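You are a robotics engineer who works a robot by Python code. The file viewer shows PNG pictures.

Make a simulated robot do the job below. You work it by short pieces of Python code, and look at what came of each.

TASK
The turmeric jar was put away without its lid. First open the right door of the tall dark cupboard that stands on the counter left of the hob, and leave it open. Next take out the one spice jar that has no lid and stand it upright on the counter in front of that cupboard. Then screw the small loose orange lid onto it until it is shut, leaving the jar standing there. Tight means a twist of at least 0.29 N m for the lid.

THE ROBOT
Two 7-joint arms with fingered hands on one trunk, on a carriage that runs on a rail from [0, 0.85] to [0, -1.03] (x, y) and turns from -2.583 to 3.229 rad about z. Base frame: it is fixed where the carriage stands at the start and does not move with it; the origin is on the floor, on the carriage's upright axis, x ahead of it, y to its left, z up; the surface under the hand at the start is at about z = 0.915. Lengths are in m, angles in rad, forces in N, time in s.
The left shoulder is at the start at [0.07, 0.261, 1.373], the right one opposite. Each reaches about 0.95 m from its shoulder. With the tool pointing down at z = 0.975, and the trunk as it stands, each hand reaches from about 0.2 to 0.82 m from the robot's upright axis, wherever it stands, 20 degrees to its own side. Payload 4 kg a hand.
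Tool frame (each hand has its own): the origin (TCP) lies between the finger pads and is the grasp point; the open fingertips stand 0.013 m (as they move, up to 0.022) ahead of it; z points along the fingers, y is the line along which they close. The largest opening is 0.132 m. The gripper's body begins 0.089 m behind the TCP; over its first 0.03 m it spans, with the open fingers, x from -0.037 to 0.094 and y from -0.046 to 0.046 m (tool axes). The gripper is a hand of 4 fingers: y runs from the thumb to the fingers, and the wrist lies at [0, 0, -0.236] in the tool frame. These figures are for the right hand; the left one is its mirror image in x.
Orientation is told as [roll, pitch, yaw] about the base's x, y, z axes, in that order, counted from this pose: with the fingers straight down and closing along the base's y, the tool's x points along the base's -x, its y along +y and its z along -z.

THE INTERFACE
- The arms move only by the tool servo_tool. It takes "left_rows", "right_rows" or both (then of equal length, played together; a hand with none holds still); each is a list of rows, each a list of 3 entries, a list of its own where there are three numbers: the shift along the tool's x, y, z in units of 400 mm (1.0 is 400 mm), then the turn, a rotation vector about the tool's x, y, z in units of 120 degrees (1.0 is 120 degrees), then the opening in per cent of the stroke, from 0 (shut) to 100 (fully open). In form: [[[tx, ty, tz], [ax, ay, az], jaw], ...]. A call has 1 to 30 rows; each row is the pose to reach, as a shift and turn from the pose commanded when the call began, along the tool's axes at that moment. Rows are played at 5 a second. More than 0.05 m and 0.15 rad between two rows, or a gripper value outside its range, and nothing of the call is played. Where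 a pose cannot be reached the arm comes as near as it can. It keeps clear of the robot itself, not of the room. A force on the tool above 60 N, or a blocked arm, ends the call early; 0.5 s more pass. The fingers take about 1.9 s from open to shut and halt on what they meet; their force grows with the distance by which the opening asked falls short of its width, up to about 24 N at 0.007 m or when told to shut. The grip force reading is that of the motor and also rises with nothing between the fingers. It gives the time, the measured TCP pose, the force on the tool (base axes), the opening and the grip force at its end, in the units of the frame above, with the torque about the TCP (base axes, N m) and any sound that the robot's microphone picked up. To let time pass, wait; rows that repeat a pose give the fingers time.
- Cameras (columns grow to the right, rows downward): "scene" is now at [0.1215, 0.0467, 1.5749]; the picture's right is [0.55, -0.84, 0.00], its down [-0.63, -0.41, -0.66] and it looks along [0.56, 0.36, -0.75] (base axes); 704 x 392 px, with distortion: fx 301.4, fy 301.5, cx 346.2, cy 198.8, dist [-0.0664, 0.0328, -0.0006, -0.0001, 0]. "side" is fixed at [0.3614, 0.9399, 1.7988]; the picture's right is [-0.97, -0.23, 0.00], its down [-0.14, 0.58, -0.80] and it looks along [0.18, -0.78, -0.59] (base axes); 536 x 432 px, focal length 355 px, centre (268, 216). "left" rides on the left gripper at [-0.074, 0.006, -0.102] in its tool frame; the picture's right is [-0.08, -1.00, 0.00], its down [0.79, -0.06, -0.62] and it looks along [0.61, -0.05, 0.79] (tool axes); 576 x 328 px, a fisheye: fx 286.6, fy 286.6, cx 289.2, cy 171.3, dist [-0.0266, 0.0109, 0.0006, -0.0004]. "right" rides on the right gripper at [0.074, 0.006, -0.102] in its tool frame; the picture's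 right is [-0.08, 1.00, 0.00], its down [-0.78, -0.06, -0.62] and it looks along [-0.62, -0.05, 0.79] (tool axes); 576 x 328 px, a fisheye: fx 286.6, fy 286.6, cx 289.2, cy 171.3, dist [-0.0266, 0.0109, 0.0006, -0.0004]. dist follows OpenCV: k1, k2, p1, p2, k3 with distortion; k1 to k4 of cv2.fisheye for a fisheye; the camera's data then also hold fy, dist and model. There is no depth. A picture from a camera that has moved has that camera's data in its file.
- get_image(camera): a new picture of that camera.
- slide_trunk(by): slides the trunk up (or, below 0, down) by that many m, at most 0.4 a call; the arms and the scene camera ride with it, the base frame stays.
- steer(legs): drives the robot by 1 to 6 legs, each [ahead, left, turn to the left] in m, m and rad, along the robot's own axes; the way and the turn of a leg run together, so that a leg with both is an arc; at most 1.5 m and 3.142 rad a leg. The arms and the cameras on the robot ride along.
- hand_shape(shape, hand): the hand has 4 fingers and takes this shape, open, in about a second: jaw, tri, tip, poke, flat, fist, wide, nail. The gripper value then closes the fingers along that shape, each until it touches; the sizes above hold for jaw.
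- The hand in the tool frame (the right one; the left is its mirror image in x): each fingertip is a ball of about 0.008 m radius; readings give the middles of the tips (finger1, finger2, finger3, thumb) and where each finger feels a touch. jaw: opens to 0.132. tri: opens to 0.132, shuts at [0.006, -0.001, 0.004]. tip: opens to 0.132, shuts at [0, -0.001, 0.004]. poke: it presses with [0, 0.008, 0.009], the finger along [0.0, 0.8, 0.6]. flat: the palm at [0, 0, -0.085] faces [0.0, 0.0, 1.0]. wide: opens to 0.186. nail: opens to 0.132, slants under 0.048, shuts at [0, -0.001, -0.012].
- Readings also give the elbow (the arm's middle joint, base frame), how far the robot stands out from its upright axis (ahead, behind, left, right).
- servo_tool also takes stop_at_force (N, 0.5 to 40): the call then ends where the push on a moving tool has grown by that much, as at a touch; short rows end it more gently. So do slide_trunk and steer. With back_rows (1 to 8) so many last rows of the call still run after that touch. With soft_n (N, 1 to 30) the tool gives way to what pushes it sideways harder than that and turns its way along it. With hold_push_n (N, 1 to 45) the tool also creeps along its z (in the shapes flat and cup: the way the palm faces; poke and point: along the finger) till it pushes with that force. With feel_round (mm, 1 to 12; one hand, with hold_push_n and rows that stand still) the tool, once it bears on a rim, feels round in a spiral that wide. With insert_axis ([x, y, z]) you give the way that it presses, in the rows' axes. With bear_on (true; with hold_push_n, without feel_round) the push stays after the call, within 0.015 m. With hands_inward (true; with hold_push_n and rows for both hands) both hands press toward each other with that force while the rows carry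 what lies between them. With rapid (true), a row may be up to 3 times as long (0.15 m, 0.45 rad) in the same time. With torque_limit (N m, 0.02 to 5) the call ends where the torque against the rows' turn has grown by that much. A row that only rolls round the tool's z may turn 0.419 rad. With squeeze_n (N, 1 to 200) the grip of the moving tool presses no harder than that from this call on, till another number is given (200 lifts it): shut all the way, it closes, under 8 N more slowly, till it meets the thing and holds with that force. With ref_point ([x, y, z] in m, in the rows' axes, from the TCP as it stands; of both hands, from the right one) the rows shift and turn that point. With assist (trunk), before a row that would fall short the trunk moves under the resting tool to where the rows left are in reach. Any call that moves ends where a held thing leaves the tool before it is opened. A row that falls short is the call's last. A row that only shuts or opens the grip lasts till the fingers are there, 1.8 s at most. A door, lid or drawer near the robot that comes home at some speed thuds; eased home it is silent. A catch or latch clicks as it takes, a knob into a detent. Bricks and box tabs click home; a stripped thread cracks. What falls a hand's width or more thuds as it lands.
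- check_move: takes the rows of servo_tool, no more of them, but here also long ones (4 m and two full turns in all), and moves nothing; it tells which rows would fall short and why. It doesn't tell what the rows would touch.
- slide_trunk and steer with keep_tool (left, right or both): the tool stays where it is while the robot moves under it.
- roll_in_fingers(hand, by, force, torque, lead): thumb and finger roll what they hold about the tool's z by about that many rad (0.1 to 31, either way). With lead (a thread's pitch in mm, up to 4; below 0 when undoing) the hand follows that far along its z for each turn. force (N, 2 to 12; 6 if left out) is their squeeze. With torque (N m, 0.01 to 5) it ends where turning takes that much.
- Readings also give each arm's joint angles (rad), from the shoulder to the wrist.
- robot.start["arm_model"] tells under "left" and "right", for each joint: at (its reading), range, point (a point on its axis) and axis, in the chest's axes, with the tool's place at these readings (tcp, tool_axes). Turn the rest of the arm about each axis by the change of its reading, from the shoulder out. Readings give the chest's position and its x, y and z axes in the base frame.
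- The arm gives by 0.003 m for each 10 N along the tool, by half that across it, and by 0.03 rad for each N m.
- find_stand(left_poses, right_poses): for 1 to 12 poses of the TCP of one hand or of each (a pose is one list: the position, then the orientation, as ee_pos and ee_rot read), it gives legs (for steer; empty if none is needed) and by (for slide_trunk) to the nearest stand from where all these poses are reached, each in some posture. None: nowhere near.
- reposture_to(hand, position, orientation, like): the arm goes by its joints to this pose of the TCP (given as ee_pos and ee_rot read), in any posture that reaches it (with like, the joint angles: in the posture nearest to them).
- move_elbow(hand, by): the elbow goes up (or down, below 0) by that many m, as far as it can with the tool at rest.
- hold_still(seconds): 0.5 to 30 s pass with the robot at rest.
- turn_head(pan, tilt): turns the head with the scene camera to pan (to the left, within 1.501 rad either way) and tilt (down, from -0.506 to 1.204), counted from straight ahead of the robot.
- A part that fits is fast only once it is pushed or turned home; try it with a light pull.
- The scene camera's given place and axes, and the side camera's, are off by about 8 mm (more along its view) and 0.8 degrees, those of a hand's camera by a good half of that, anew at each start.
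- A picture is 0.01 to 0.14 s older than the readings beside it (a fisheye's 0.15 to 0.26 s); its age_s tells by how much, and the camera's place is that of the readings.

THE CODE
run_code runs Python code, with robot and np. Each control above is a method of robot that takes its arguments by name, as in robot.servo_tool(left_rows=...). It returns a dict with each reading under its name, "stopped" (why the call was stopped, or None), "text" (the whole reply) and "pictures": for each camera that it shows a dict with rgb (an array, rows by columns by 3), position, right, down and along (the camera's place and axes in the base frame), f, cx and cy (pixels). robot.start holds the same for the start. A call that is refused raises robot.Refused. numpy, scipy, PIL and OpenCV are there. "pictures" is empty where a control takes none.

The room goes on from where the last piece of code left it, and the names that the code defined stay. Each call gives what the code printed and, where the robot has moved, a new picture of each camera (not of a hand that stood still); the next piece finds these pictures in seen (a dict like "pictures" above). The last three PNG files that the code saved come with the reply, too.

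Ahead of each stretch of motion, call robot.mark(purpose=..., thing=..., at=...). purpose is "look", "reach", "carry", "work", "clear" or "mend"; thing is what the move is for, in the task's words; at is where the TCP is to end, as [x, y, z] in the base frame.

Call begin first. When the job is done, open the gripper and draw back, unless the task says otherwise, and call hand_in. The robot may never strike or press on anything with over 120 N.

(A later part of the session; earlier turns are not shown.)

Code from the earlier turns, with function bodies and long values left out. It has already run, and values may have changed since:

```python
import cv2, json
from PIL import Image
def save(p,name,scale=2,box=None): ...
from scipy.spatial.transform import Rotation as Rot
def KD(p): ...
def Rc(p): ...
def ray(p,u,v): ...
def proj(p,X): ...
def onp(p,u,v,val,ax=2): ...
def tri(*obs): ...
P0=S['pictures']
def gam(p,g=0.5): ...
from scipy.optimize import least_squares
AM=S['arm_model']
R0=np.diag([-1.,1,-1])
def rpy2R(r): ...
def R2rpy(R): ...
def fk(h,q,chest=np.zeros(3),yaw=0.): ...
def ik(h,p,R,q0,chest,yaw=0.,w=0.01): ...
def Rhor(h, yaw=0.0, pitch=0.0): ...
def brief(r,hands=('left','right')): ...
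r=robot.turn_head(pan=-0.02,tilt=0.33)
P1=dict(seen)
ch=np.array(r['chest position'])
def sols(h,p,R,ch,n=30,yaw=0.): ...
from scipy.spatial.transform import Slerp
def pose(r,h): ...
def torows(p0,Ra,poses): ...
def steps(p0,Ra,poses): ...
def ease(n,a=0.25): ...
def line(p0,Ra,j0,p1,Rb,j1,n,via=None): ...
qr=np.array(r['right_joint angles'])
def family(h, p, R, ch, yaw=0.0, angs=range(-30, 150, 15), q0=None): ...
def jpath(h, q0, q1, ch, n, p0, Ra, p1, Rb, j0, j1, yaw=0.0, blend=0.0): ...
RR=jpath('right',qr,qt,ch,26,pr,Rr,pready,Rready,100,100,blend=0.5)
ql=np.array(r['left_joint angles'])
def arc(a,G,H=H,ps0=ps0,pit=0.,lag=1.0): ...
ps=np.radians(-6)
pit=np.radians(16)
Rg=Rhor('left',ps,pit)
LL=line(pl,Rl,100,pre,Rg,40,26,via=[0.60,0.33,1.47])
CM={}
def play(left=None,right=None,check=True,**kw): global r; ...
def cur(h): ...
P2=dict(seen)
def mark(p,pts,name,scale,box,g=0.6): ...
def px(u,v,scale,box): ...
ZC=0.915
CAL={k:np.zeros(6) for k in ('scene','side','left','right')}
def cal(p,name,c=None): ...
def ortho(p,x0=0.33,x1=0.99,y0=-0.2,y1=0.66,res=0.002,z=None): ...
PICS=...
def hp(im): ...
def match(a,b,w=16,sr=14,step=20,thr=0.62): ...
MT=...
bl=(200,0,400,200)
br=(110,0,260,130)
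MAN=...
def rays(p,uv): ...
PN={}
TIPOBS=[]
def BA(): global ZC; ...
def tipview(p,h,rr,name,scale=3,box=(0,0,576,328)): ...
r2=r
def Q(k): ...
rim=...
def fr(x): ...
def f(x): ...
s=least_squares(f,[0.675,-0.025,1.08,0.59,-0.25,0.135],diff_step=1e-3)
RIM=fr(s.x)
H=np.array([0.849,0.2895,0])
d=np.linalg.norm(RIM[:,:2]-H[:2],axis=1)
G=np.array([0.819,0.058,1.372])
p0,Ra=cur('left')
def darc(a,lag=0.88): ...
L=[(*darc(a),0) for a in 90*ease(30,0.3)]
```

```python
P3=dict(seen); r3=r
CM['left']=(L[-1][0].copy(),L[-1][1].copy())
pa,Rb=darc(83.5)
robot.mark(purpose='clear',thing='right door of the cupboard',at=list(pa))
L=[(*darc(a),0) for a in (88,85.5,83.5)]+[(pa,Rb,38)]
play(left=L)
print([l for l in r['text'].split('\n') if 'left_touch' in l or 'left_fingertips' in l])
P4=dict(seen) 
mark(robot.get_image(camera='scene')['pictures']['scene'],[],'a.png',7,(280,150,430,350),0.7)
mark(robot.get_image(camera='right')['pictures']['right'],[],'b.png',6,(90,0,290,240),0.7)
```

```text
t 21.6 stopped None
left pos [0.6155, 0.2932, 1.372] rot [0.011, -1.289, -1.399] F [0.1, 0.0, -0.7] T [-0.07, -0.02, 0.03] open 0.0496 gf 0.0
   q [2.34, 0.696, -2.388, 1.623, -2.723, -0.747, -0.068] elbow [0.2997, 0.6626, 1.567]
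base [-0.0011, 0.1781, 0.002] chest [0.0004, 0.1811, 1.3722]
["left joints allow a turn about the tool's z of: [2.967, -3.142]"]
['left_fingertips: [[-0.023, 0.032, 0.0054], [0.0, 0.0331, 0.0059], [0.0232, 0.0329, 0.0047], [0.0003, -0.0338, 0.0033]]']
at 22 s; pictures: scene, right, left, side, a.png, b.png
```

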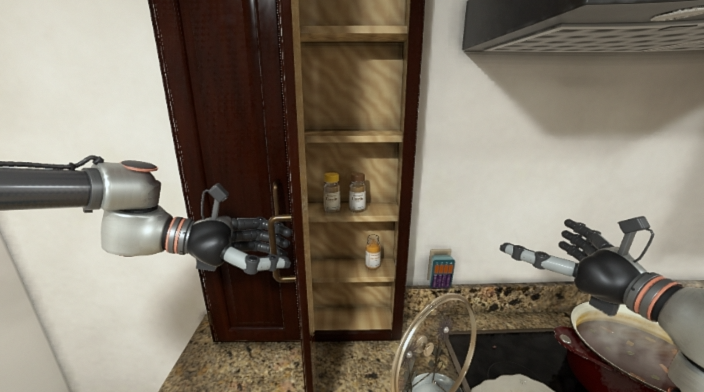

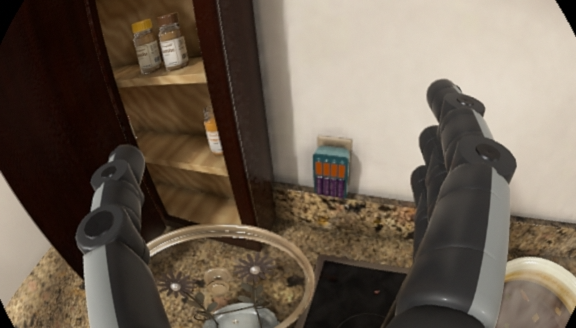

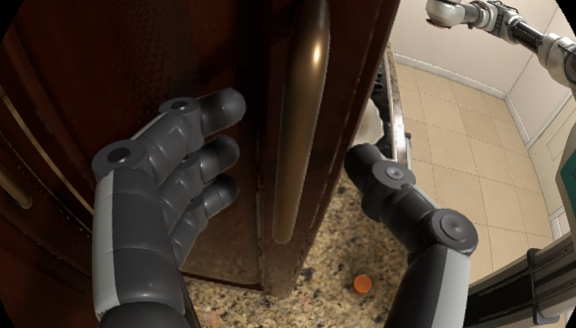

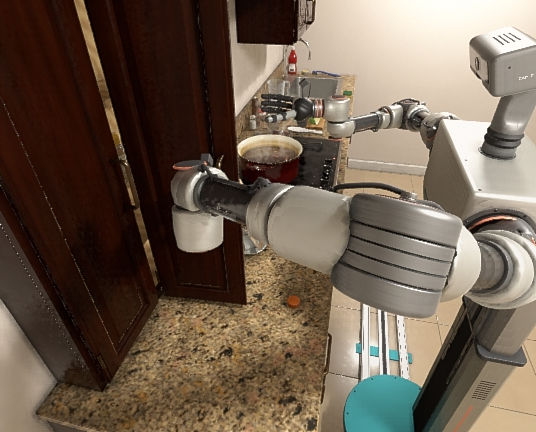

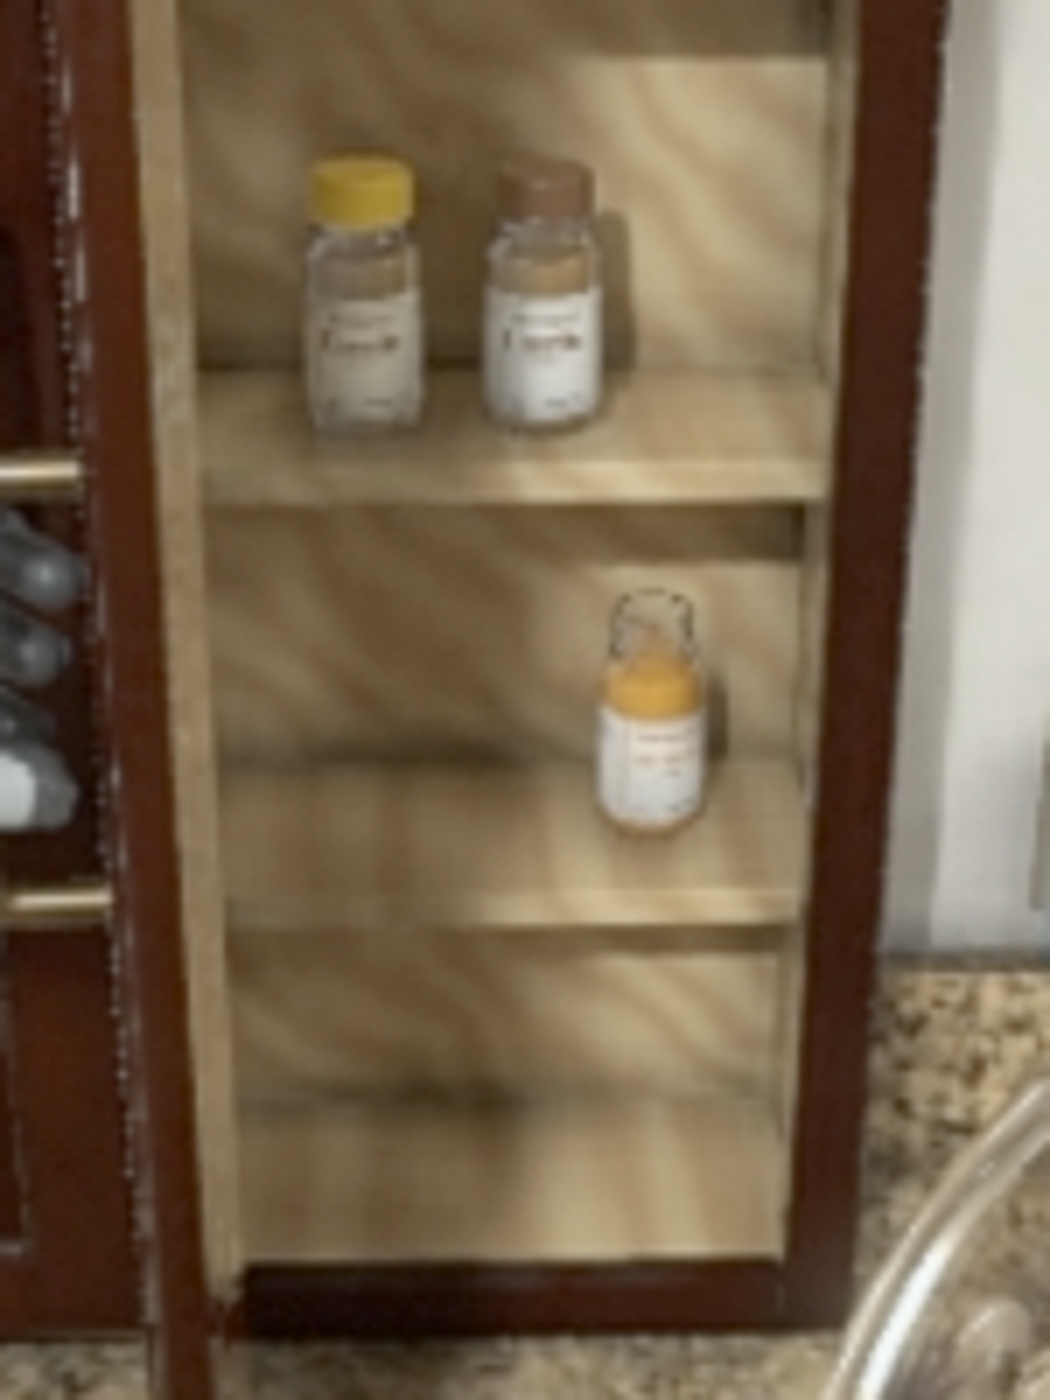

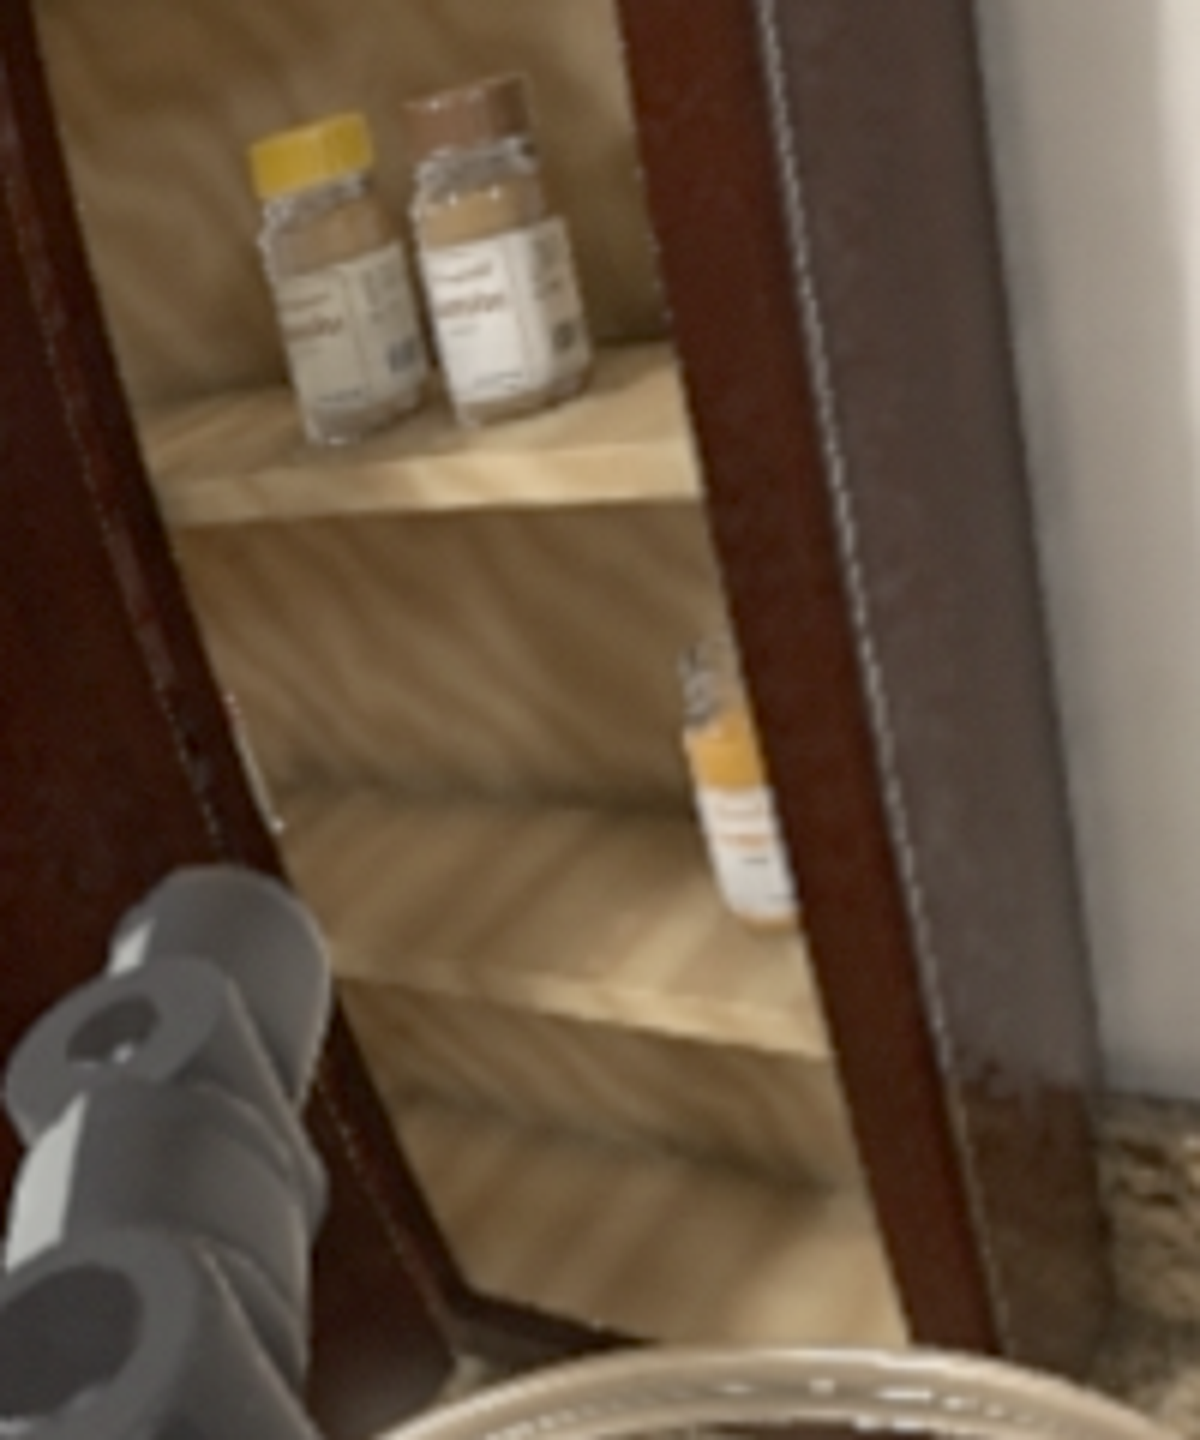

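```python
r4=r
PICS['s4']=('scene',P4['scene']); PICS['r4']=('right',P4['right']); PICS['l4']=('left',P4['left']); PICS['d4']=('side',P4['side'])
for a in ('s0','d0','r1'):
    m=match(a,'l4',w=12,sr=6,step=10); print(a,len(m),np.median([x[4] for x in m],0)*2 if m else None); MT+=m
bs=(280,150,430,350); b4=(90,0,290,240)
def lidc(p,u,v,w=14):
    u0,v0=int(u)-w,int(v)-w; im=p['rgb'][v0:v0+2*w,u0:u0+2*w].astype(float); m=(im[...,0]>1.55*im[...,1])&(im[...,1]>1.5*im[...,2])&(im[...,0]>70)
    n,lab=cv2.connectedComponents(m.astype(np.uint8)); k=np.argmax(np.bincount(lab[m])); ys,xs=np.nonzero(lab==k); return u0+xs.mean(),v0+ys.mean()
MAN['lid']=[('s0',*lidc(P0['scene'],369,264)),('d0',*lidc(P0['side'],293,301)),('r0',*lidc(P0['right'],412,31)),('r1',*lidc(P1['right'],344,30)),('l4',*lidc(P4['left'],363,284))]
MAN['yl']=[('s4',*px(363,190,7,bs)),('r4',*px(312,155,6,b4))]
MAN['bl']=[('s4',*px(545,190,7,bs)),('r4',*px(468,115,6,b4))]
MAN['txt']=[('s4',*px(660,758,7,bs)),('r4',*px(745,840,6,b4))]
# fingertip outlines of the right hand (ball centres as drawn above)
pp,RR_=pose(r2,'right')
for t,(u,v) in zip([[0.023,0.074,0.005],[0,0.074,0.005],[-0.023,0.074,0.005]],[(1453,185),(1417,368),(1378,520)]):
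    TIPOBS.append(('r2',pp+RR_@np.array(t),*px(u,v,4,(80,50)),3.0))
pts=BA()
s4,rr4=Q('s4'),Q('r4')
XF=0.868
for n,(u,v) in dict(frameR_top=(850,60),frameR_mid=(812,800),frameR_bot=(785,1255),frameL_bot=(245,1262),cabR=(860,1335)).items(): print(n,onp(s4,*px(u,v,7,bs),XF,0))
for n,(u,v) in dict(frameR_top=(640,130),frameR_mid=(800,920),frameR_bot=(905,1340),cabR=(1000,1340)).items(): print(n,onp(rr4,*px(u,v,6,b4),XF,0))
def edge(pa,uva,pb,uvb):
    # a line along y: intersect the two cameras' planes
    o,d=ray(pa,*uva);o2,d2=ray(pb,*uvb); t=np.linalg.solve(np.array([d[[0,2]],-d2[[0,2]]]).T,(o2-o)[[0,2]]); return (o+t[0]*d)
for n,a,b in (('upper top',(600,462),(560,452)),('upper bottom',(600,500),(560,503)),('upper back',(700,372),(630,347)),('lower top',(650,890),(680,985)),('lower bottom',(650,923),(680,1028)),('lower back',(500,765),(560,808))):
    print(n,edge(s4,px(*a,7,bs),rr4,px(*b,6,b4)))
print('door free edge',onp(Q('d4'),246,304,0.945),onp(Q('l4'),292,294,0.945),onp(Q('l4'),272,296,0.945))
```

```text
s0 60 [-2.3097  4.8977]
d0 65 [-2.3594  4.8886]
r1 62 [-0.8866  6.9701]
cost 90.34232635808799 2684 zc 0.9137732527747826 0.0018387016101671177
scene [-0.0071 -0.006  -0.0031 -0.0066 -0.0032  0.0039] [0.0018 0.0015 0.002  0.0018 0.0023 0.002 ]
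side [ 0.      0.003   0.0056 -0.0011  0.003   0.009 ] [0.0025 0.0022 0.0029 0.0013 0.002  0.0013]
left [-0.0013 -0.0001  0.0001  0.0002  0.0027 -0.0043] [0.0014 0.0016 0.0015 0.0026 0.003  0.0032]
right [ 0.0075  0.0031  0.0066 -0.0005 -0.0014 -0.0014] [0.0008 0.0007 0.0016 0.0015 0.0015 0.002 ]
hb [0.8143 0.0587 1.319 ] [0.2 0.4 0.5 1.1 0.3 0.4]
ht [0.8151 0.0585 1.4296] [0.7 0.6 0.2 0.3]
ftop [0.8504 0.0591 1.4346] [0.1 0.2]
fbot [0.8498 0.0593 1.3137] [0.1 0.2]
pcL [0.8508 0.2407 0.9842] [0.4 0.6 0.2 0. ]
pcR [0.8497 0.0788 0.9865] [0.1 0.5 0.3 0.6]
hinge [0.8511 0.2902 1.0253] [0.5 0.3 0.3]
fl1 [0.657  0.0412 1.0858] [0.1 0.2 0.3 0.1]
fl2 [ 0.7286 -0.0656  1.0858] [0.1 0.6 0.4 0.3]
Lh [0.8172 0.3401 1.3166] [0.2 0.2 0. ]
lid [0.4518 0.2105 0.9225] [0.3 0.2 0.6 0.5 1.1]
yl [0.9295 0.2026 1.4202] [0.3 0.2]
bl [0.9293 0.1331 1.4201] [0.1 0.1]
txt [0.9243 0.0849 1.1738] [0.2 0.1]
frameR_top [0.868  0.0307 1.4812]
frameR_mid [0.868  0.0312 1.1873]
frameR_bot [0.868  0.032  0.9597]
frameL_bot [0.868  0.265  0.9628]
cabR [ 0.868  -0.0034  0.9131]
frameR_top [0.868  0.0265 1.4118]
frameR_mid [0.868  0.029  1.1864]
frameR_bot [0.868  0.0328 1.0075]
cabR [ 0.868  -0.0061  1.0189]
upper top [0.903  0.1133 1.3182]
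upper bottom [0.905  0.1129 1.3013]
upper back [0.9643 0.0674 1.3319]
lower top [0.9127 0.0893 1.1174]
lower bottom [0.896  0.0908 1.1125]
lower back [1.0128 0.1496 1.1203]
door free edge [0.5861 0.2694 0.945 ] [0.5804 0.2628 0.945 ] [0.6163 0.2712 0.945 ]
at 22 s; pictures: none, as the robot has not moved
```

```python
def totool(rr,h,X): p,R=pose(rr,h); return R.T@(X-p)
def ontool(pic,rr,h,u,v,val,ax):
    o,d=ray(pic,u,v); p,R=pose(rr,h); o=R.T@(o-p); d=R.T@d; return o+d*(val-o[ax])/d[ax]
l4=cal(P4['left'],'left')
for n,uv,x in (('PIP',(119,155),-0.034),('PIPouter',(93,160),-0.034),('DIP',(180,105),-0.033),('tPIP',(455,227),-0.012),('tPIPouter',(478,235),-0.012),('tDIP',(394,174),-0.011)): print(n,ontool(l4,r4,'left',*uv,x,0))
rr_=cal(P4['right'],'right')
for n,uv,x in (('PIP',(488,152),0.034),('PIPouter',(515,160),0.034),('DIP',(463,102),0.033),('tPIP',(95,222),0.012),('tPIPouter',(77,232),0.012),('tDIP',(109,172),0.011)): print(n,ontool(rr_,r4,'right',*uv,x,0))
# left hand seen side-on by the scene camera
for n,uv in (('camfront',(221,200)),('camtopfront',(229,193)),('camtop',(217,183)),('camback',(207,191)),('bottomplate',(212,271)),('palm',(228,243)),('housing front',(166,232)),('housing back',(101,232)),('housing bottom',(130,255)),('wrist top',(135,161))): print(n,ontool(Q('s4'),r4,'left',*uv,0,1))
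mark(P4['scene'],[],'a.png',6,(80,150,320,300),0.7)
def sim(h,q,poses,ch,yaw=0.,sub=2):
    out=[];p0,Ra=fk(h,q,ch,yaw)[:2]
    for p,R,j in poses:
        sl=Slerp([0,1],Rot.from_matrix([Ra,R]))
        n=max(1,int(np.ceil(max(np.linalg.norm(p-p0)/0.04,Rot.from_matrix(Ra.T@R).magnitude()/0.14))))
        for s in np.arange(1,n+1)/n: q,e1,e2=ik(h,p0+(p-p0)*s,sl(s).as_matrix(),q,ch,yaw)
        out.append((q,e1,e2)); p0,Ra=p,R
    return out
print(sim('right',qr,RR,ch)[-1]); print(sim('left',ql,LL,ch)[-1])
```

```text
PIP [-0.034   0.0537 -0.0405]
PIPouter [-0.034   0.062  -0.0423]
DIP [-0.033   0.0424 -0.0081]
tPIP [-0.012  -0.0505 -0.0544]
tPIPouter [-0.012  -0.0586 -0.0596]
tDIP [-0.011  -0.0385 -0.0238]
PIP [ 0.034   0.0631 -0.0598]
PIPouter [ 0.034   0.0692 -0.0633]
DIP [ 0.033   0.0723 -0.0326]
tPIP [ 0.012  -0.0435 -0.0531]
tPIPouter [ 0.012  -0.0495 -0.0578]
tDIP [ 0.011  -0.0539 -0.0249]
camfront [-0.0775  0.     -0.1008]
camtopfront [-0.0915  0.     -0.0905]
camtop [-0.1041  0.     -0.1105]
camback [-0.0881  0.     -0.1234]
bottomplate [ 0.0539  0.     -0.098 ]
palm [-0.0039  0.     -0.0795]
housing front [-0.0068  0.     -0.1761]
housing back [ 0.0101  0.     -0.2681]
housing bottom [ 0.0439  0.     -0.226 ]
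wrist top [-0.1134  0.     -0.2276]
(array([ 0.4357,  1.3661, -0.5151,  2.2495, -0.0635, -0.4567,  3.002 ]), np.float64(2.9978080245692662e-05), np.float64(5.7209239216820344e-05))
(array([ 2.2512, -0.1789, -2.128 ,  1.2158, -2.0864,  0.9228,  0.1218]), np.float64(1.3521377037584032e-06), np.float64(3.9875162177156634e-06))
at 22 s; pictures: a.png
```

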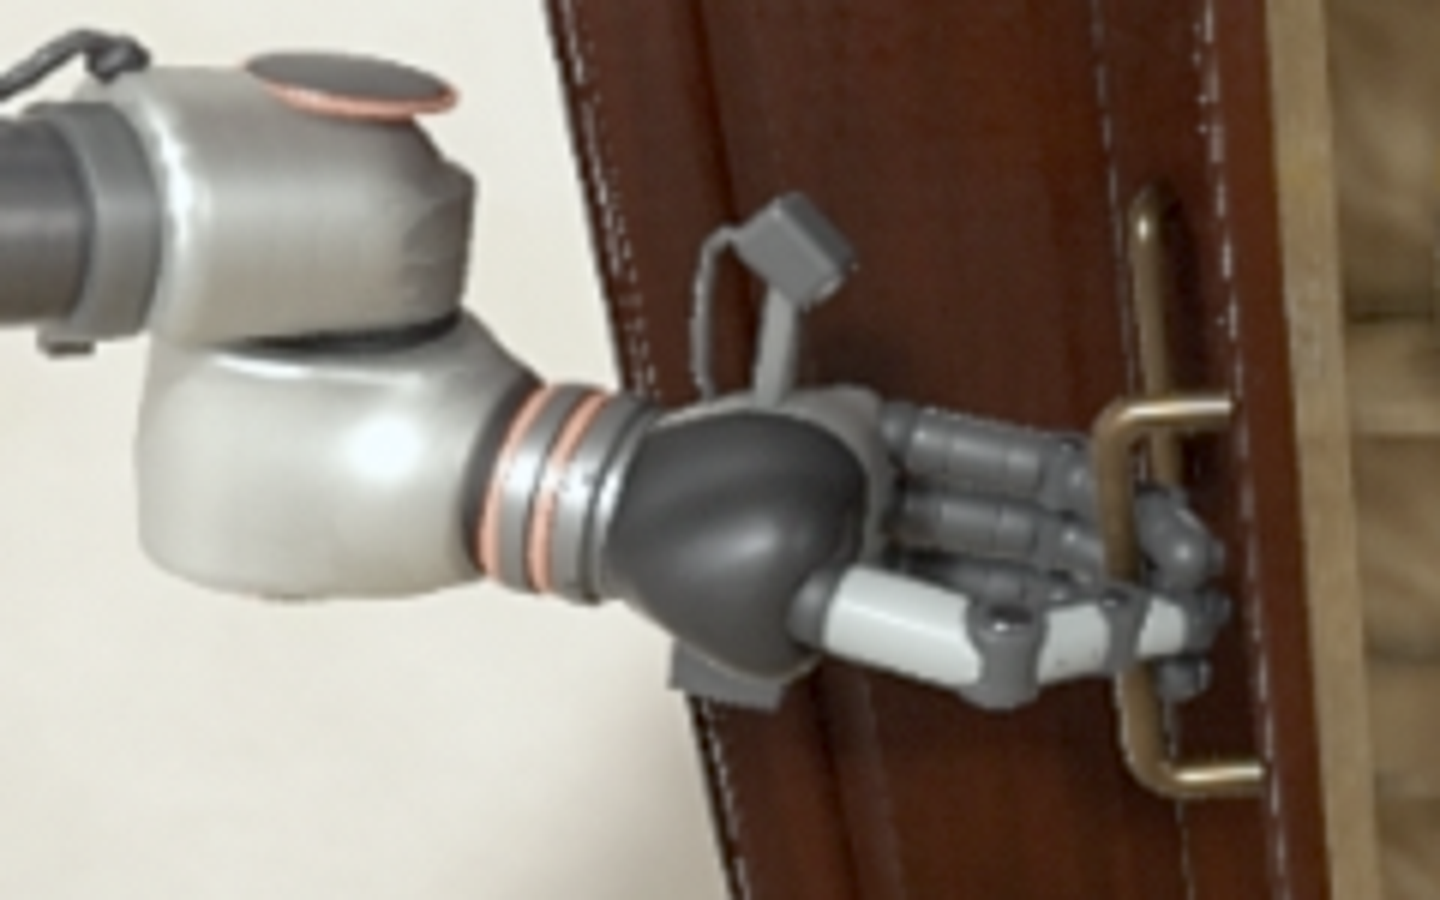

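```python
def axes(h,q,yaw=0.):
    m=AM[h]; R=np.eye(3); out=[]
    for i in range(7):
        a=np.array(m['axis'][i]);a=a/np.linalg.norm(a); out.append(R@a); R=R@Rot.from_rotvec(a*(q[i]-m['at'][i])).as_matrix()
    return np.array(out)@Rot.from_euler('z',yaw).as_matrix().T
def handsph(h,R,p,op=0.055):
    sg=1 if h=='right' else -1; s=[]
    ty=op/2+0.008; py=0.054+(ty-0.033)*0.4
    for x in (-0.023,0,0.023):
        s+=[([x,ty,0.005],0.0085,'tip'),([x,ty+0.011,-0.010],0.0095,'dip'),([x,py,-0.041],0.0115,'pip'),([x,py-0.012,-0.065],0.011,'prox')]
    s+=[([0,-ty,0.004],0.009,'ttip'),([0,-ty-0.007,-0.024],0.011,'tdip'),([0,-py+0.003,-0.055],0.0125,'tpip')]
    s+=[([0,0,-0.105],0.044,'palm'),([0,0,-0.15],0.032,'neck'),([0.085*sg,0.006,-0.107],0.021,'cam'),([-0.036*sg,0,-0.1],0.012,'plate')]
    return [(p+R@np.array(c),rad,n) for c,rad,n in s]
def spheres(h,q,ch,yaw=0.,op=0.055):
    p,R,pts=fk(h,q,ch,yaw); ax=axes(h,q,yaw); w=pts[5]
    d=(pts[4]-w); d=d-ax[4]*(d@ax[4]); u=d/np.linalg.norm(d); w1=w+d
    s=handsph(h,R,p,op)+[(w,0.048,'wrist'),(w+0.04*R[:,2],0.042,'wrist'),(w1+0.004*u,0.050,'wrist1'),((w+w1)/2,0.045,'wrist')]
    for t in np.linspace(0.1,1,8): s.append((w1+(pts[3]-w1)*t,0.038 if t<0.45 else 0.055 if t<0.9 else 0.075,'fore'))
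    for t in np.linspace(0.2,0.9,5): s.append((pts[3]+(pts[1]-pts[3])*t,0.06,'upper'))
    return s
def boxd(c,lo,hi):
    d=np.maximum(np.maximum(np.array(lo)-c,c-np.array(hi)),0); return np.linalg.norm(d)
DA=np.radians(-83.5); Rd=Rot.from_euler('z',DA).as_matrix(); H=np.array([0.850,0.290,0])
cen=RIM.mean(0); DISC=np.vstack([cen+(RIM[::12]-cen)*k for k in (1,0.8,0.6,0.4,0.2)])
def clear(c):
    cd=Rd.T@(c-H)
    return {'door':boxd(cd,[0,-0.267,0.94],[0.022,0,2.2]),'handle':boxd(cd,[-0.042,-0.24,1.305],[0,-0.222,1.44]),
      'potlid':np.linalg.norm(DISC-c,axis=1).min()-0.007,'counter':boxd(c,[0.33,-3,0],[1.0,0.66,0.915]),
      'plate':boxd(c,[0.37,-0.40,0],[0.66,-0.085,0.965]),
      'frameR':min(boxd(c,[0.868,-0.005,0.9],[0.89,0.031,2.2]),boxd(c,[0.868,-0.005,0.9],[1.0,0.018,2.2])),
      'cupL':boxd(c,[0.85,0.265,0.9],[1,0.6,2.2]),'shelfU':boxd(c,[0.9,0,1.30],[1,0.3,1.32]),'shelfL':boxd(c,[0.9,0,1.105],[1,0.3,1.123])}
def report(h,qs,ch,yaw=0.,op=0.055,lim=0.05):
    best={}
    for i,q in enumerate(qs):
        for c,rad,n in spheres(h,q,ch,yaw,op):
            for k,d in clear(c).items():
                key=k+('/hand' if n not in('wrist','wrist1','fore','upper') else '/arm')
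                if key not in best or d-rad<best[key][0]: best[key]=(round(d-rad,3),n,i)
    print('  ',{k:(float(v[0]),v[1],v[2]) for k,v in best.items() if v[0]<lim})
ch=np.array(r['chest position'])
im=np.array(Image.fromarray(gam(P4['side'],0.7)['rgb']).resize((536*3,432*3),Image.BICUBIC)); d4=Q('d4')
for h in ('left','right'):
    for c,rad,n in spheres(h,np.array(r[h+'_joint angles']),ch,op=r[h+'_opening']):
        u,v=proj(d4,c)[0]; cv2.circle(im,(int(u*3+1),int(v*3+1)),int(3*355*rad/((c-d4['position'])@d4['along'])),(0,255,0),1)
Image.fromarray(im).save('a.png')
qr=np.array(r['right_joint angles']); pr,Rr=cur('right')
JG=np.array([0.945,0.087,1.175])
for dy,dz,pitd in ((0.18,0,10),(0.18,-0.1,10),(0.25,0,10),(0.25,-0.1,10),(0.12,-0.1,10)):
    ch2=ch+[0,dy,dz]; Rj=Rhor('right',np.radians(-20),np.radians(pitd)); p0=pr+[0,dy,dz]; prej=JG-0.13*Rj[:,2]
    L=line(p0,Rr,100,prej,Rj,50,12,via=[0.70,0.14,1.33+dz/2])+[(JG,Rj,50)]
    o=sim('right',qr,L,ch2); print(dy,dz,o[-1][0],max(x[1] for x in o),fk('right',o[-1][0],ch2)[2][3]); report('right',[x[0] for x in o],ch2)
```

```text
0.18 0 [ 1.0158  0.065  -0.6654  0.6189 -0.7684 -0.6654  3.002 ] 0.00018547267643386628 [0.4005 0.0952 1.1966]
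   {'door/hand': (0.035, 'neck', 11), 'frameR/hand': (0.005, 'pip', 12), 'shelfU/hand': (0.027, 'cam', 12), 'shelfL/hand': (0.02, 'tip', 12), 'door/arm': (-0.037, 'wrist1', 11), 'handle/arm': (0.035, 'wrist', 10), 'potlid/arm': (0.021, 'fore', 12)}
0.18 -0.1 [ 1.2149  0.2412 -1.1152  0.8601 -0.2446 -0.8998  2.9545] 2.8835364067022448e-05 [0.4207 0.0384 1.1567]
   {'door/hand': (0.035, 'neck', 11), 'potlid/hand': (0.029, 'pip', 4), 'frameR/hand': (0.005, 'pip', 12), 'shelfU/hand': (0.027, 'cam', 12), 'shelfL/hand': (0.02, 'tip', 12), 'door/arm': (-0.043, 'wrist1', 11), 'handle/arm': (0.037, 'wrist', 11), 'potlid/arm': (-0.012, 'fore', 12)}
0.25 0 [ 1.0164  0.2071 -0.7548  0.6727 -0.6322 -0.6149  3.002 ] 0.00010882490014663572 [0.3962 0.1145 1.1974]
   {'door/hand': (0.035, 'neck', 11), 'frameR/hand': (0.005, 'pip', 12), 'shelfU/hand': (0.027, 'cam', 12), 'shelfL/hand': (0.02, 'tip', 12), 'door/arm': (-0.038, 'wrist1', 11), 'handle/arm': (0.035, 'wrist', 10), 'potlid/arm': (0.029, 'fore', 12)}
0.25 -0.1 [ 1.1891  0.3458 -1.0535  0.8913 -0.2235 -0.8154  2.9012] 2.8674402221758087e-05 [0.4101 0.0694 1.1526]
   {'door/hand': (0.035, 'neck', 11), 'potlid/hand': (0.04, 'pip', 4), 'frameR/hand': (0.005, 'pip', 12), 'shelfU/hand': (0.027, 'cam', 12), 'shelfL/hand': (0.02, 'tip', 12), 'door/arm': (-0.045, 'wrist1', 11), 'handle/arm': (0.037, 'wrist', 11), 'potlid/arm': (0.001, 'fore', 12)}
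0.12 -0.1 [ 1.2445  0.1315 -1.1687  0.7843 -0.2546 -0.9468  3.002 ] 3.2624322884177875e-05 [0.4278 0.0198 1.1642]
   {'door/hand': (0.035, 'neck', 11), 'potlid/hand': (0.024, 'pip', 5), 'frameR/hand': (0.005, 'pip', 12), 'shelfU/hand': (0.027, 'cam', 12), 'shelfL/hand': (0.02, 'tip', 12), 'door/arm': (-0.042, 'wrist1', 11), 'handle/arm': (0.037, 'wrist', 11), 'potlid/arm': (-0.019, 'fore', 12)}
at 22 s; pictures: a.png
```

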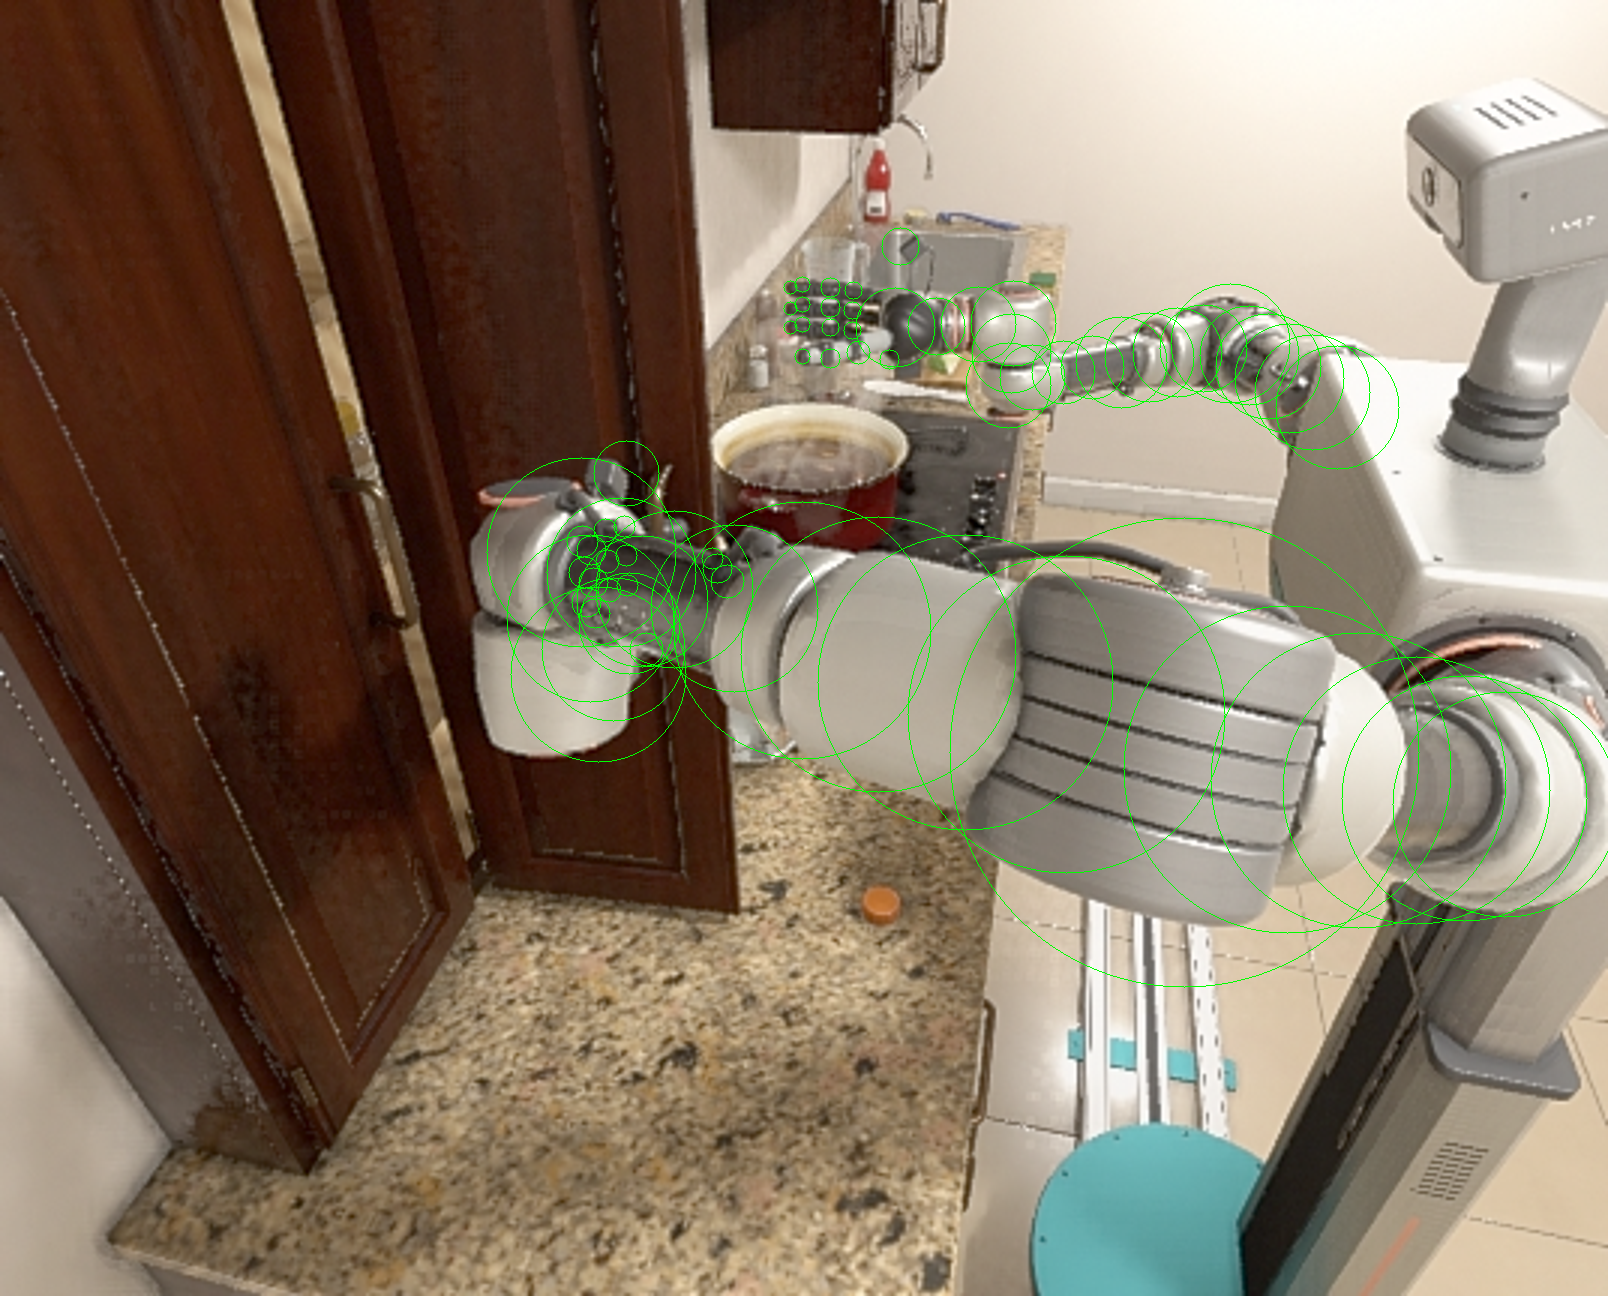

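```python
s4=Q('s4')
print('mouth',onp(s4,*px(653,606,7,bs),0.945,0),'basefront',onp(s4,*px(651,833,7,bs),0.924,0),'L',onp(s4,*px(598,760,7,bs),0.945,0),'R',onp(s4,*px(705,760,7,bs),0.945,0))
print('neck',onp(s4,*px(612,620,7,bs),0.945,0),onp(s4,*px(694,620,7,bs),0.945,0))
print('other jar',[onp(s4,*px(u,v,7,bs),x,0) for u,v,x in ((313,190,0.93),(413,190,0.93),(363,172,0.912),(363,228,0.912),(363,433,0.908),(305,330,0.93),(425,330,0.93))])
def cyl(c,rad,z0,z1):
    t=np.linspace(0,2*np.pi,40); return np.vstack([np.c_[c[0]+rad*np.cos(t),c[1]+rad*np.sin(t),np.full(40,z)] for z in (z0,z1)])
tiles=[]
for k in ('s0','d0','r0','r1','l4'):
    q=Q(k); u,v=proj(q,[0.452,0.2105,0.922])[0]; box=(int(u)-16,int(v)-16,int(u)+16,int(v)+16)
    im=np.array(Image.fromarray(q['rgb']).crop(box).resize((384,384),Image.BICUBIC))
    for a,b in proj(q,cyl([0.452,0.2105],0.019,0.914,0.931)): cv2.circle(im,(int((a+.5-box[0])*12),int((b+.5-box[1])*12)),1,(0,255,0),-1)
    tiles.append(im)
Image.fromarray(np.hstack(tiles)).save('a.png')
def Rdown(yaw): return Rot.from_euler('z',yaw).as_matrix()@R0
ql=np.array(r['left_joint angles']); pl,Rl=cur('left'); LID=np.array([0.452,0.2105,0.93])
for dy,dz in ((0,0),(0.25,0)):
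  ch2=ch+[0,dy,dz]
  for yw in (-90,0,80):
    Rt=Rdown(np.radians(yw)); p0=pl+[0,max(dy,0.07),dz]
    L=[(p0,Rl,40)]+line(p0,Rl,40,LID+[0,0,0.1],Rt,50,16,via=[0.42,0.42+dy/3,1.25])+[(LID,Rt,50)]
    o=sim('left',ql,L,ch2); print(dy,dz,yw,o[-1][0],round(max(x[1] for x in o),4),round(max(x[2] for x in o),3),fk('left',o[-1][0],ch2)[2][3]); report('left',[x[0] for x in o[1:]],ch2)
```

```text
mouth [0.945  0.087  1.2351] basefront [0.924  0.0881 1.1383] L [0.945  0.1093 1.162 ] R [0.945  0.0631 1.1608]
neck [0.945  0.1041 1.229 ] [0.945  0.0696 1.2282]
other jar [array([0.93  , 0.2216, 1.4211]), array([0.93  , 0.1835, 1.4205]), array([0.912 , 0.2017, 1.4326]), array([0.912 , 0.2023, 1.4109]), array([0.908 , 0.2045, 1.33  ]), array([0.93  , 0.2267, 1.3648]), array([0.93  , 0.1799, 1.364 ])]
0 0 -90 [ 2.2692 -0.4014 -2.5656  2.1217 -2.8623  0.0718  0.364 ] 0.1061 0.251 [0.3448 0.2808 1.5684]
   {'door/hand': (0.026, 'tip', 5), 'handle/hand': (0.014, 'tip', 4)}
0 0 0 [ 1.6763  0.0978 -2.3387  1.5897 -1.4442  0.8158 -0.1714] 0.0702 0.146 [0.4436 0.456  1.3899]
   {'door/hand': (0.034, 'cam', 16), 'handle/hand': (0.025, 'tip', 4), 'counter/hand': (0.002, 'tip', 16), 'door/arm': (0.019, 'wrist1', 15)}
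0 0 80 [ 1.4906  0.2303 -2.0579  1.5888 -1.6697  1.0686  1.2289] 0.0358 0.078 [0.4371 0.5002 1.3281]
   {'counter/hand': (0.002, 'tip', 16), 'door/arm': (0.019, 'wrist1', 15)}
0.25 0 -90 [ 1.9491 -0.4014 -2.5656  1.5996 -2.8623 -0.1629  0.2699] 0.0987 0.478 [0.3926 0.5308 1.472 ]
   {'counter/hand': (0.015, 'tip', 16)}
0.25 0 0 [ 1.949  -0.4014 -2.5656  1.5994 -2.8623 -0.163   1.8407] 0.0988 0.478 [0.3926 0.5308 1.472 ]
   {'counter/hand': (0.01, 'tip', 16)}
0.25 0 80 [ 1.2866 -0.4014 -1.8725  0.8019 -1.6336  1.2561  1.0785] 0.0001 0.0 [0.3858 0.519  1.2704]
   {'counter/hand': (0.002, 'tip', 16), 'door/arm': (0.019, 'wrist1', 15)}
at 22 s; pictures: a.png
```

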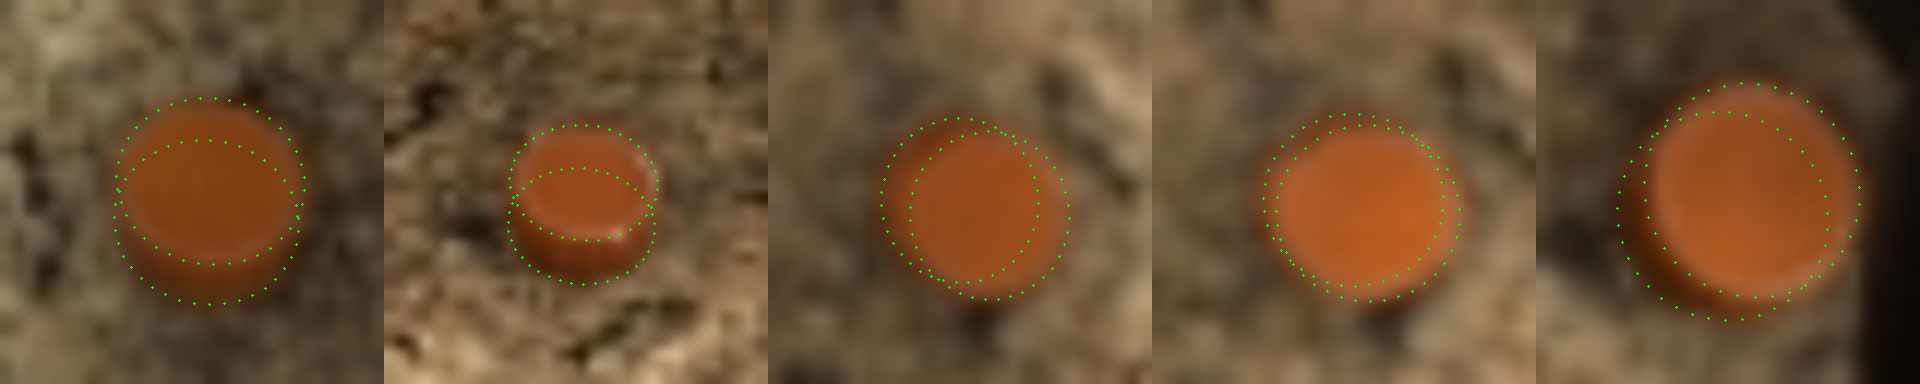

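```python
def clear(c):
    cd=Rd.T@(c-H)
    return {'door':boxd(cd,[0,-0.267,0.94],[0.022,0,2.2]),'handle':boxd(cd,[-0.042,-0.24,1.305],[0,-0.222,1.44]),
      'potlid':np.linalg.norm(DISC-c,axis=1).min()-0.007,'counter':boxd(c,[0.33,-3,0],[1.0,0.66,0.915]),
      'plate':boxd(c,[0.37,-0.40,0],[0.66,-0.085,0.965]),
      'frameR':min(boxd(c,[0.868,-0.005,0.9],[0.89,0.031,2.2]),boxd(c,[0.868,-0.005,0.9],[1.0,0.018,2.2])),
      'cupL':boxd(c,[0.85,0.265,0.9],[1,0.6,2.2]),'shelfU':boxd(c,[0.872,0,1.312],[1,0.3,1.33]),'shelfL':boxd(c,[0.872,0,1.12],[1,0.3,1.138])}
from scipy.interpolate import PchipInterpolator
def spline(W,n,a=0.2,h='right'):
    # W rows: x,y,z,yaw,pitch (deg),jaw ; smooth path through them
    W=np.array(W,float); d=np.maximum(np.linalg.norm(np.diff(W[:,:3],axis=0),axis=1)/0.05,np.radians(np.linalg.norm(np.diff(W[:,3:5],axis=0),axis=1))/0.15)
    t=np.r_[0,np.cumsum(d)]; f=PchipInterpolator(t/t[-1],W)
    return [(w[:3],Rhor(h,np.radians(w[3]),np.radians(w[4])),float(np.clip(w[5],0,100))) for w in f(np.minimum(ease(n,a),1))]
def whole(dy,dz,spot,yspot,q0=None,pt=10):
    ch2=ch+[0,dy,dz]; p0=pr+[0,dy,dz]
    A=spline([[*p0,18,0,100],[0.72,0.125,1.28,4,6,60],[0.79,0.135,1.21,-5,pt,48],[0.87,0.112,1.186,-14,pt,46],[0.945,0.087,1.183,-18,pt,46]],14)
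    B=spline([[0.945,0.087,1.19,-18,pt,0],[0.87,0.112,1.193,-14,pt,0],[0.76,0.145,1.195,-3,pt,0],[0.62,0.16,1.18,8,pt,0],[0.50,0.2,1.11,(8+yspot)/2,pt,0],[spot[0],spot[1],1.01,yspot,pt,0],[spot[0],spot[1],0.96,yspot,pt,0]],22)
    o=sim('right',qr if q0 is None else q0,A+B,ch2); qs=[x[0] for x in o]
    print(dy,dz,spot,yspot,'err',round(max(x[1] for x in o),4),round(max(x[2] for x in o),3),'\n   jar',qs[13],fk('right',qs[13],ch2)[2][3],'\n   end',qs[-1],fk('right',qs[-1],ch2)[2][3]); report('right',qs,ch2,op=0.058,lim=0.04)
    return qs
for dy,dz in ((0.18,0),(0.25,0),(0.25,-0.08),(0.3,-0.05)):
    whole(dy,dz,(0.49,0.38),35)
whole(0.25,0,(0.45,0.22),25);
```

```text
0.18 0 (0.49, 0.38) 35 err 0.0 0.0 
   jar [ 1.0326  0.1342 -0.8162  0.6922 -0.6141 -0.6876  3.002 ] [0.4011 0.0728 1.1998] 
   end [-0.0846  0.2925 -0.8217  1.7275 -1.1636 -0.2313  2.9023] [0.061  0.0146 1.0083]
   {'door/hand': (0.024, 'tpip', 22), 'potlid/hand': (0.015, 'pip', 22), 'counter/hand': (0.013, 'tip', 35), 'frameR/hand': (0.003, 'pip', 13), 'shelfU/hand': (0.01, 'cam', 13), 'shelfL/hand': (0.013, 'tip', 12), 'door/arm': (-0.008, 'wrist1', 18), 'potlid/arm': (0.013, 'fore', 12), 'counter/arm': (0.004, 'wrist1', 35)}
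0.25 0 (0.49, 0.38) 35 err 0.0 0.0 
   jar [ 1.0333  0.264  -0.8622  0.7319 -0.5224 -0.6207  3.002 ] [0.3952 0.0958 1.2024] 
   end [-0.1874  0.3692 -0.6549  1.799  -1.0829 -0.0894  2.8378] [0.0288 0.0534 1.0194]
   {'door/hand': (0.024, 'tpip', 22), 'potlid/hand': (0.015, 'pip', 22), 'counter/hand': (0.013, 'tip', 35), 'frameR/hand': (0.003, 'pip', 13), 'shelfU/hand': (0.01, 'cam', 13), 'shelfL/hand': (0.013, 'tip', 13), 'door/arm': (-0.003, 'wrist1', 18), 'potlid/arm': (0.023, 'fore', 12), 'counter/arm': (0.006, 'wrist1', 35)}
0.25 -0.08 (0.49, 0.38) 35 err 0.0 0.0 
   jar [ 1.1567  0.352  -1.0179  0.8976 -0.2438 -0.7668  2.8851] [0.4057 0.0667 1.1629] 
   end [ 0.068   0.6245 -0.993   2.056  -0.8415 -0.4752  2.8425] [ 0.1091 -0.0265  0.9764]
   {'door/hand': (0.024, 'tpip', 22), 'potlid/hand': (0.015, 'pip', 22), 'counter/hand': (0.013, 'tip', 35), 'frameR/hand': (0.003, 'pip', 13), 'shelfU/hand': (0.01, 'cam', 13), 'shelfL/hand': (0.013, 'tip', 13), 'door/arm': (-0.004, 'wrist1', 8), 'potlid/arm': (0.004, 'fore', 13), 'counter/arm': (0.006, 'wrist1', 35)}
0.3 -0.05 (0.49, 0.38) 35 err 0.0 0.0 
   jar [ 1.1029  0.3878 -0.9442  0.8328 -0.3038 -0.6416  2.8958] [0.3951 0.1027 1.1787] 
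   end [-0.1555  0.5846 -0.7074  2.001  -0.8175 -0.2181  2.7347] [0.0441 0.0314 1.0004]
   {'door/hand': (0.024, 'tpip', 22), 'potlid/hand': (0.015, 'pip', 22), 'counter/hand': (0.013, 'tip', 35), 'frameR/hand': (0.003, 'pip', 13), 'shelfU/hand': (0.01, 'cam', 13), 'shelfL/hand': (0.013, 'tip', 13), 'door/arm': (-0.003, 'wrist1', 8), 'potlid/arm': (0.022, 'fore', 13), 'counter/arm': (0.01, 'wrist1', 35)}
0.25 0 (0.45, 0.22) 25 err 0.0 0.0 
   jar [ 1.0333  0.264  -0.8622  0.7319 -0.5224 -0.6207  3.002 ] [0.3952 0.0958 1.2024] 
   end [-0.5353  0.3083 -0.1695  1.9176 -1.0522  0.1793  2.7647] [-0.0849  0.062   1.0497]
   {'door/hand': (0.025, 'tpip', 24), 'potlid/hand': (0.015, 'pip', 23), 'counter/hand': (0.013, 'tip', 35), 'frameR/hand': (0.003, 'pip', 13), 'shelfU/hand': (0.01, 'cam', 14), 'shelfL/hand': (0.013, 'tip', 13), 'door/arm': (-0.004, 'wrist1', 18), 'potlid/arm': (0.023, 'fore', 12)}
at 22 s; pictures: none, as the robot has not moved
```

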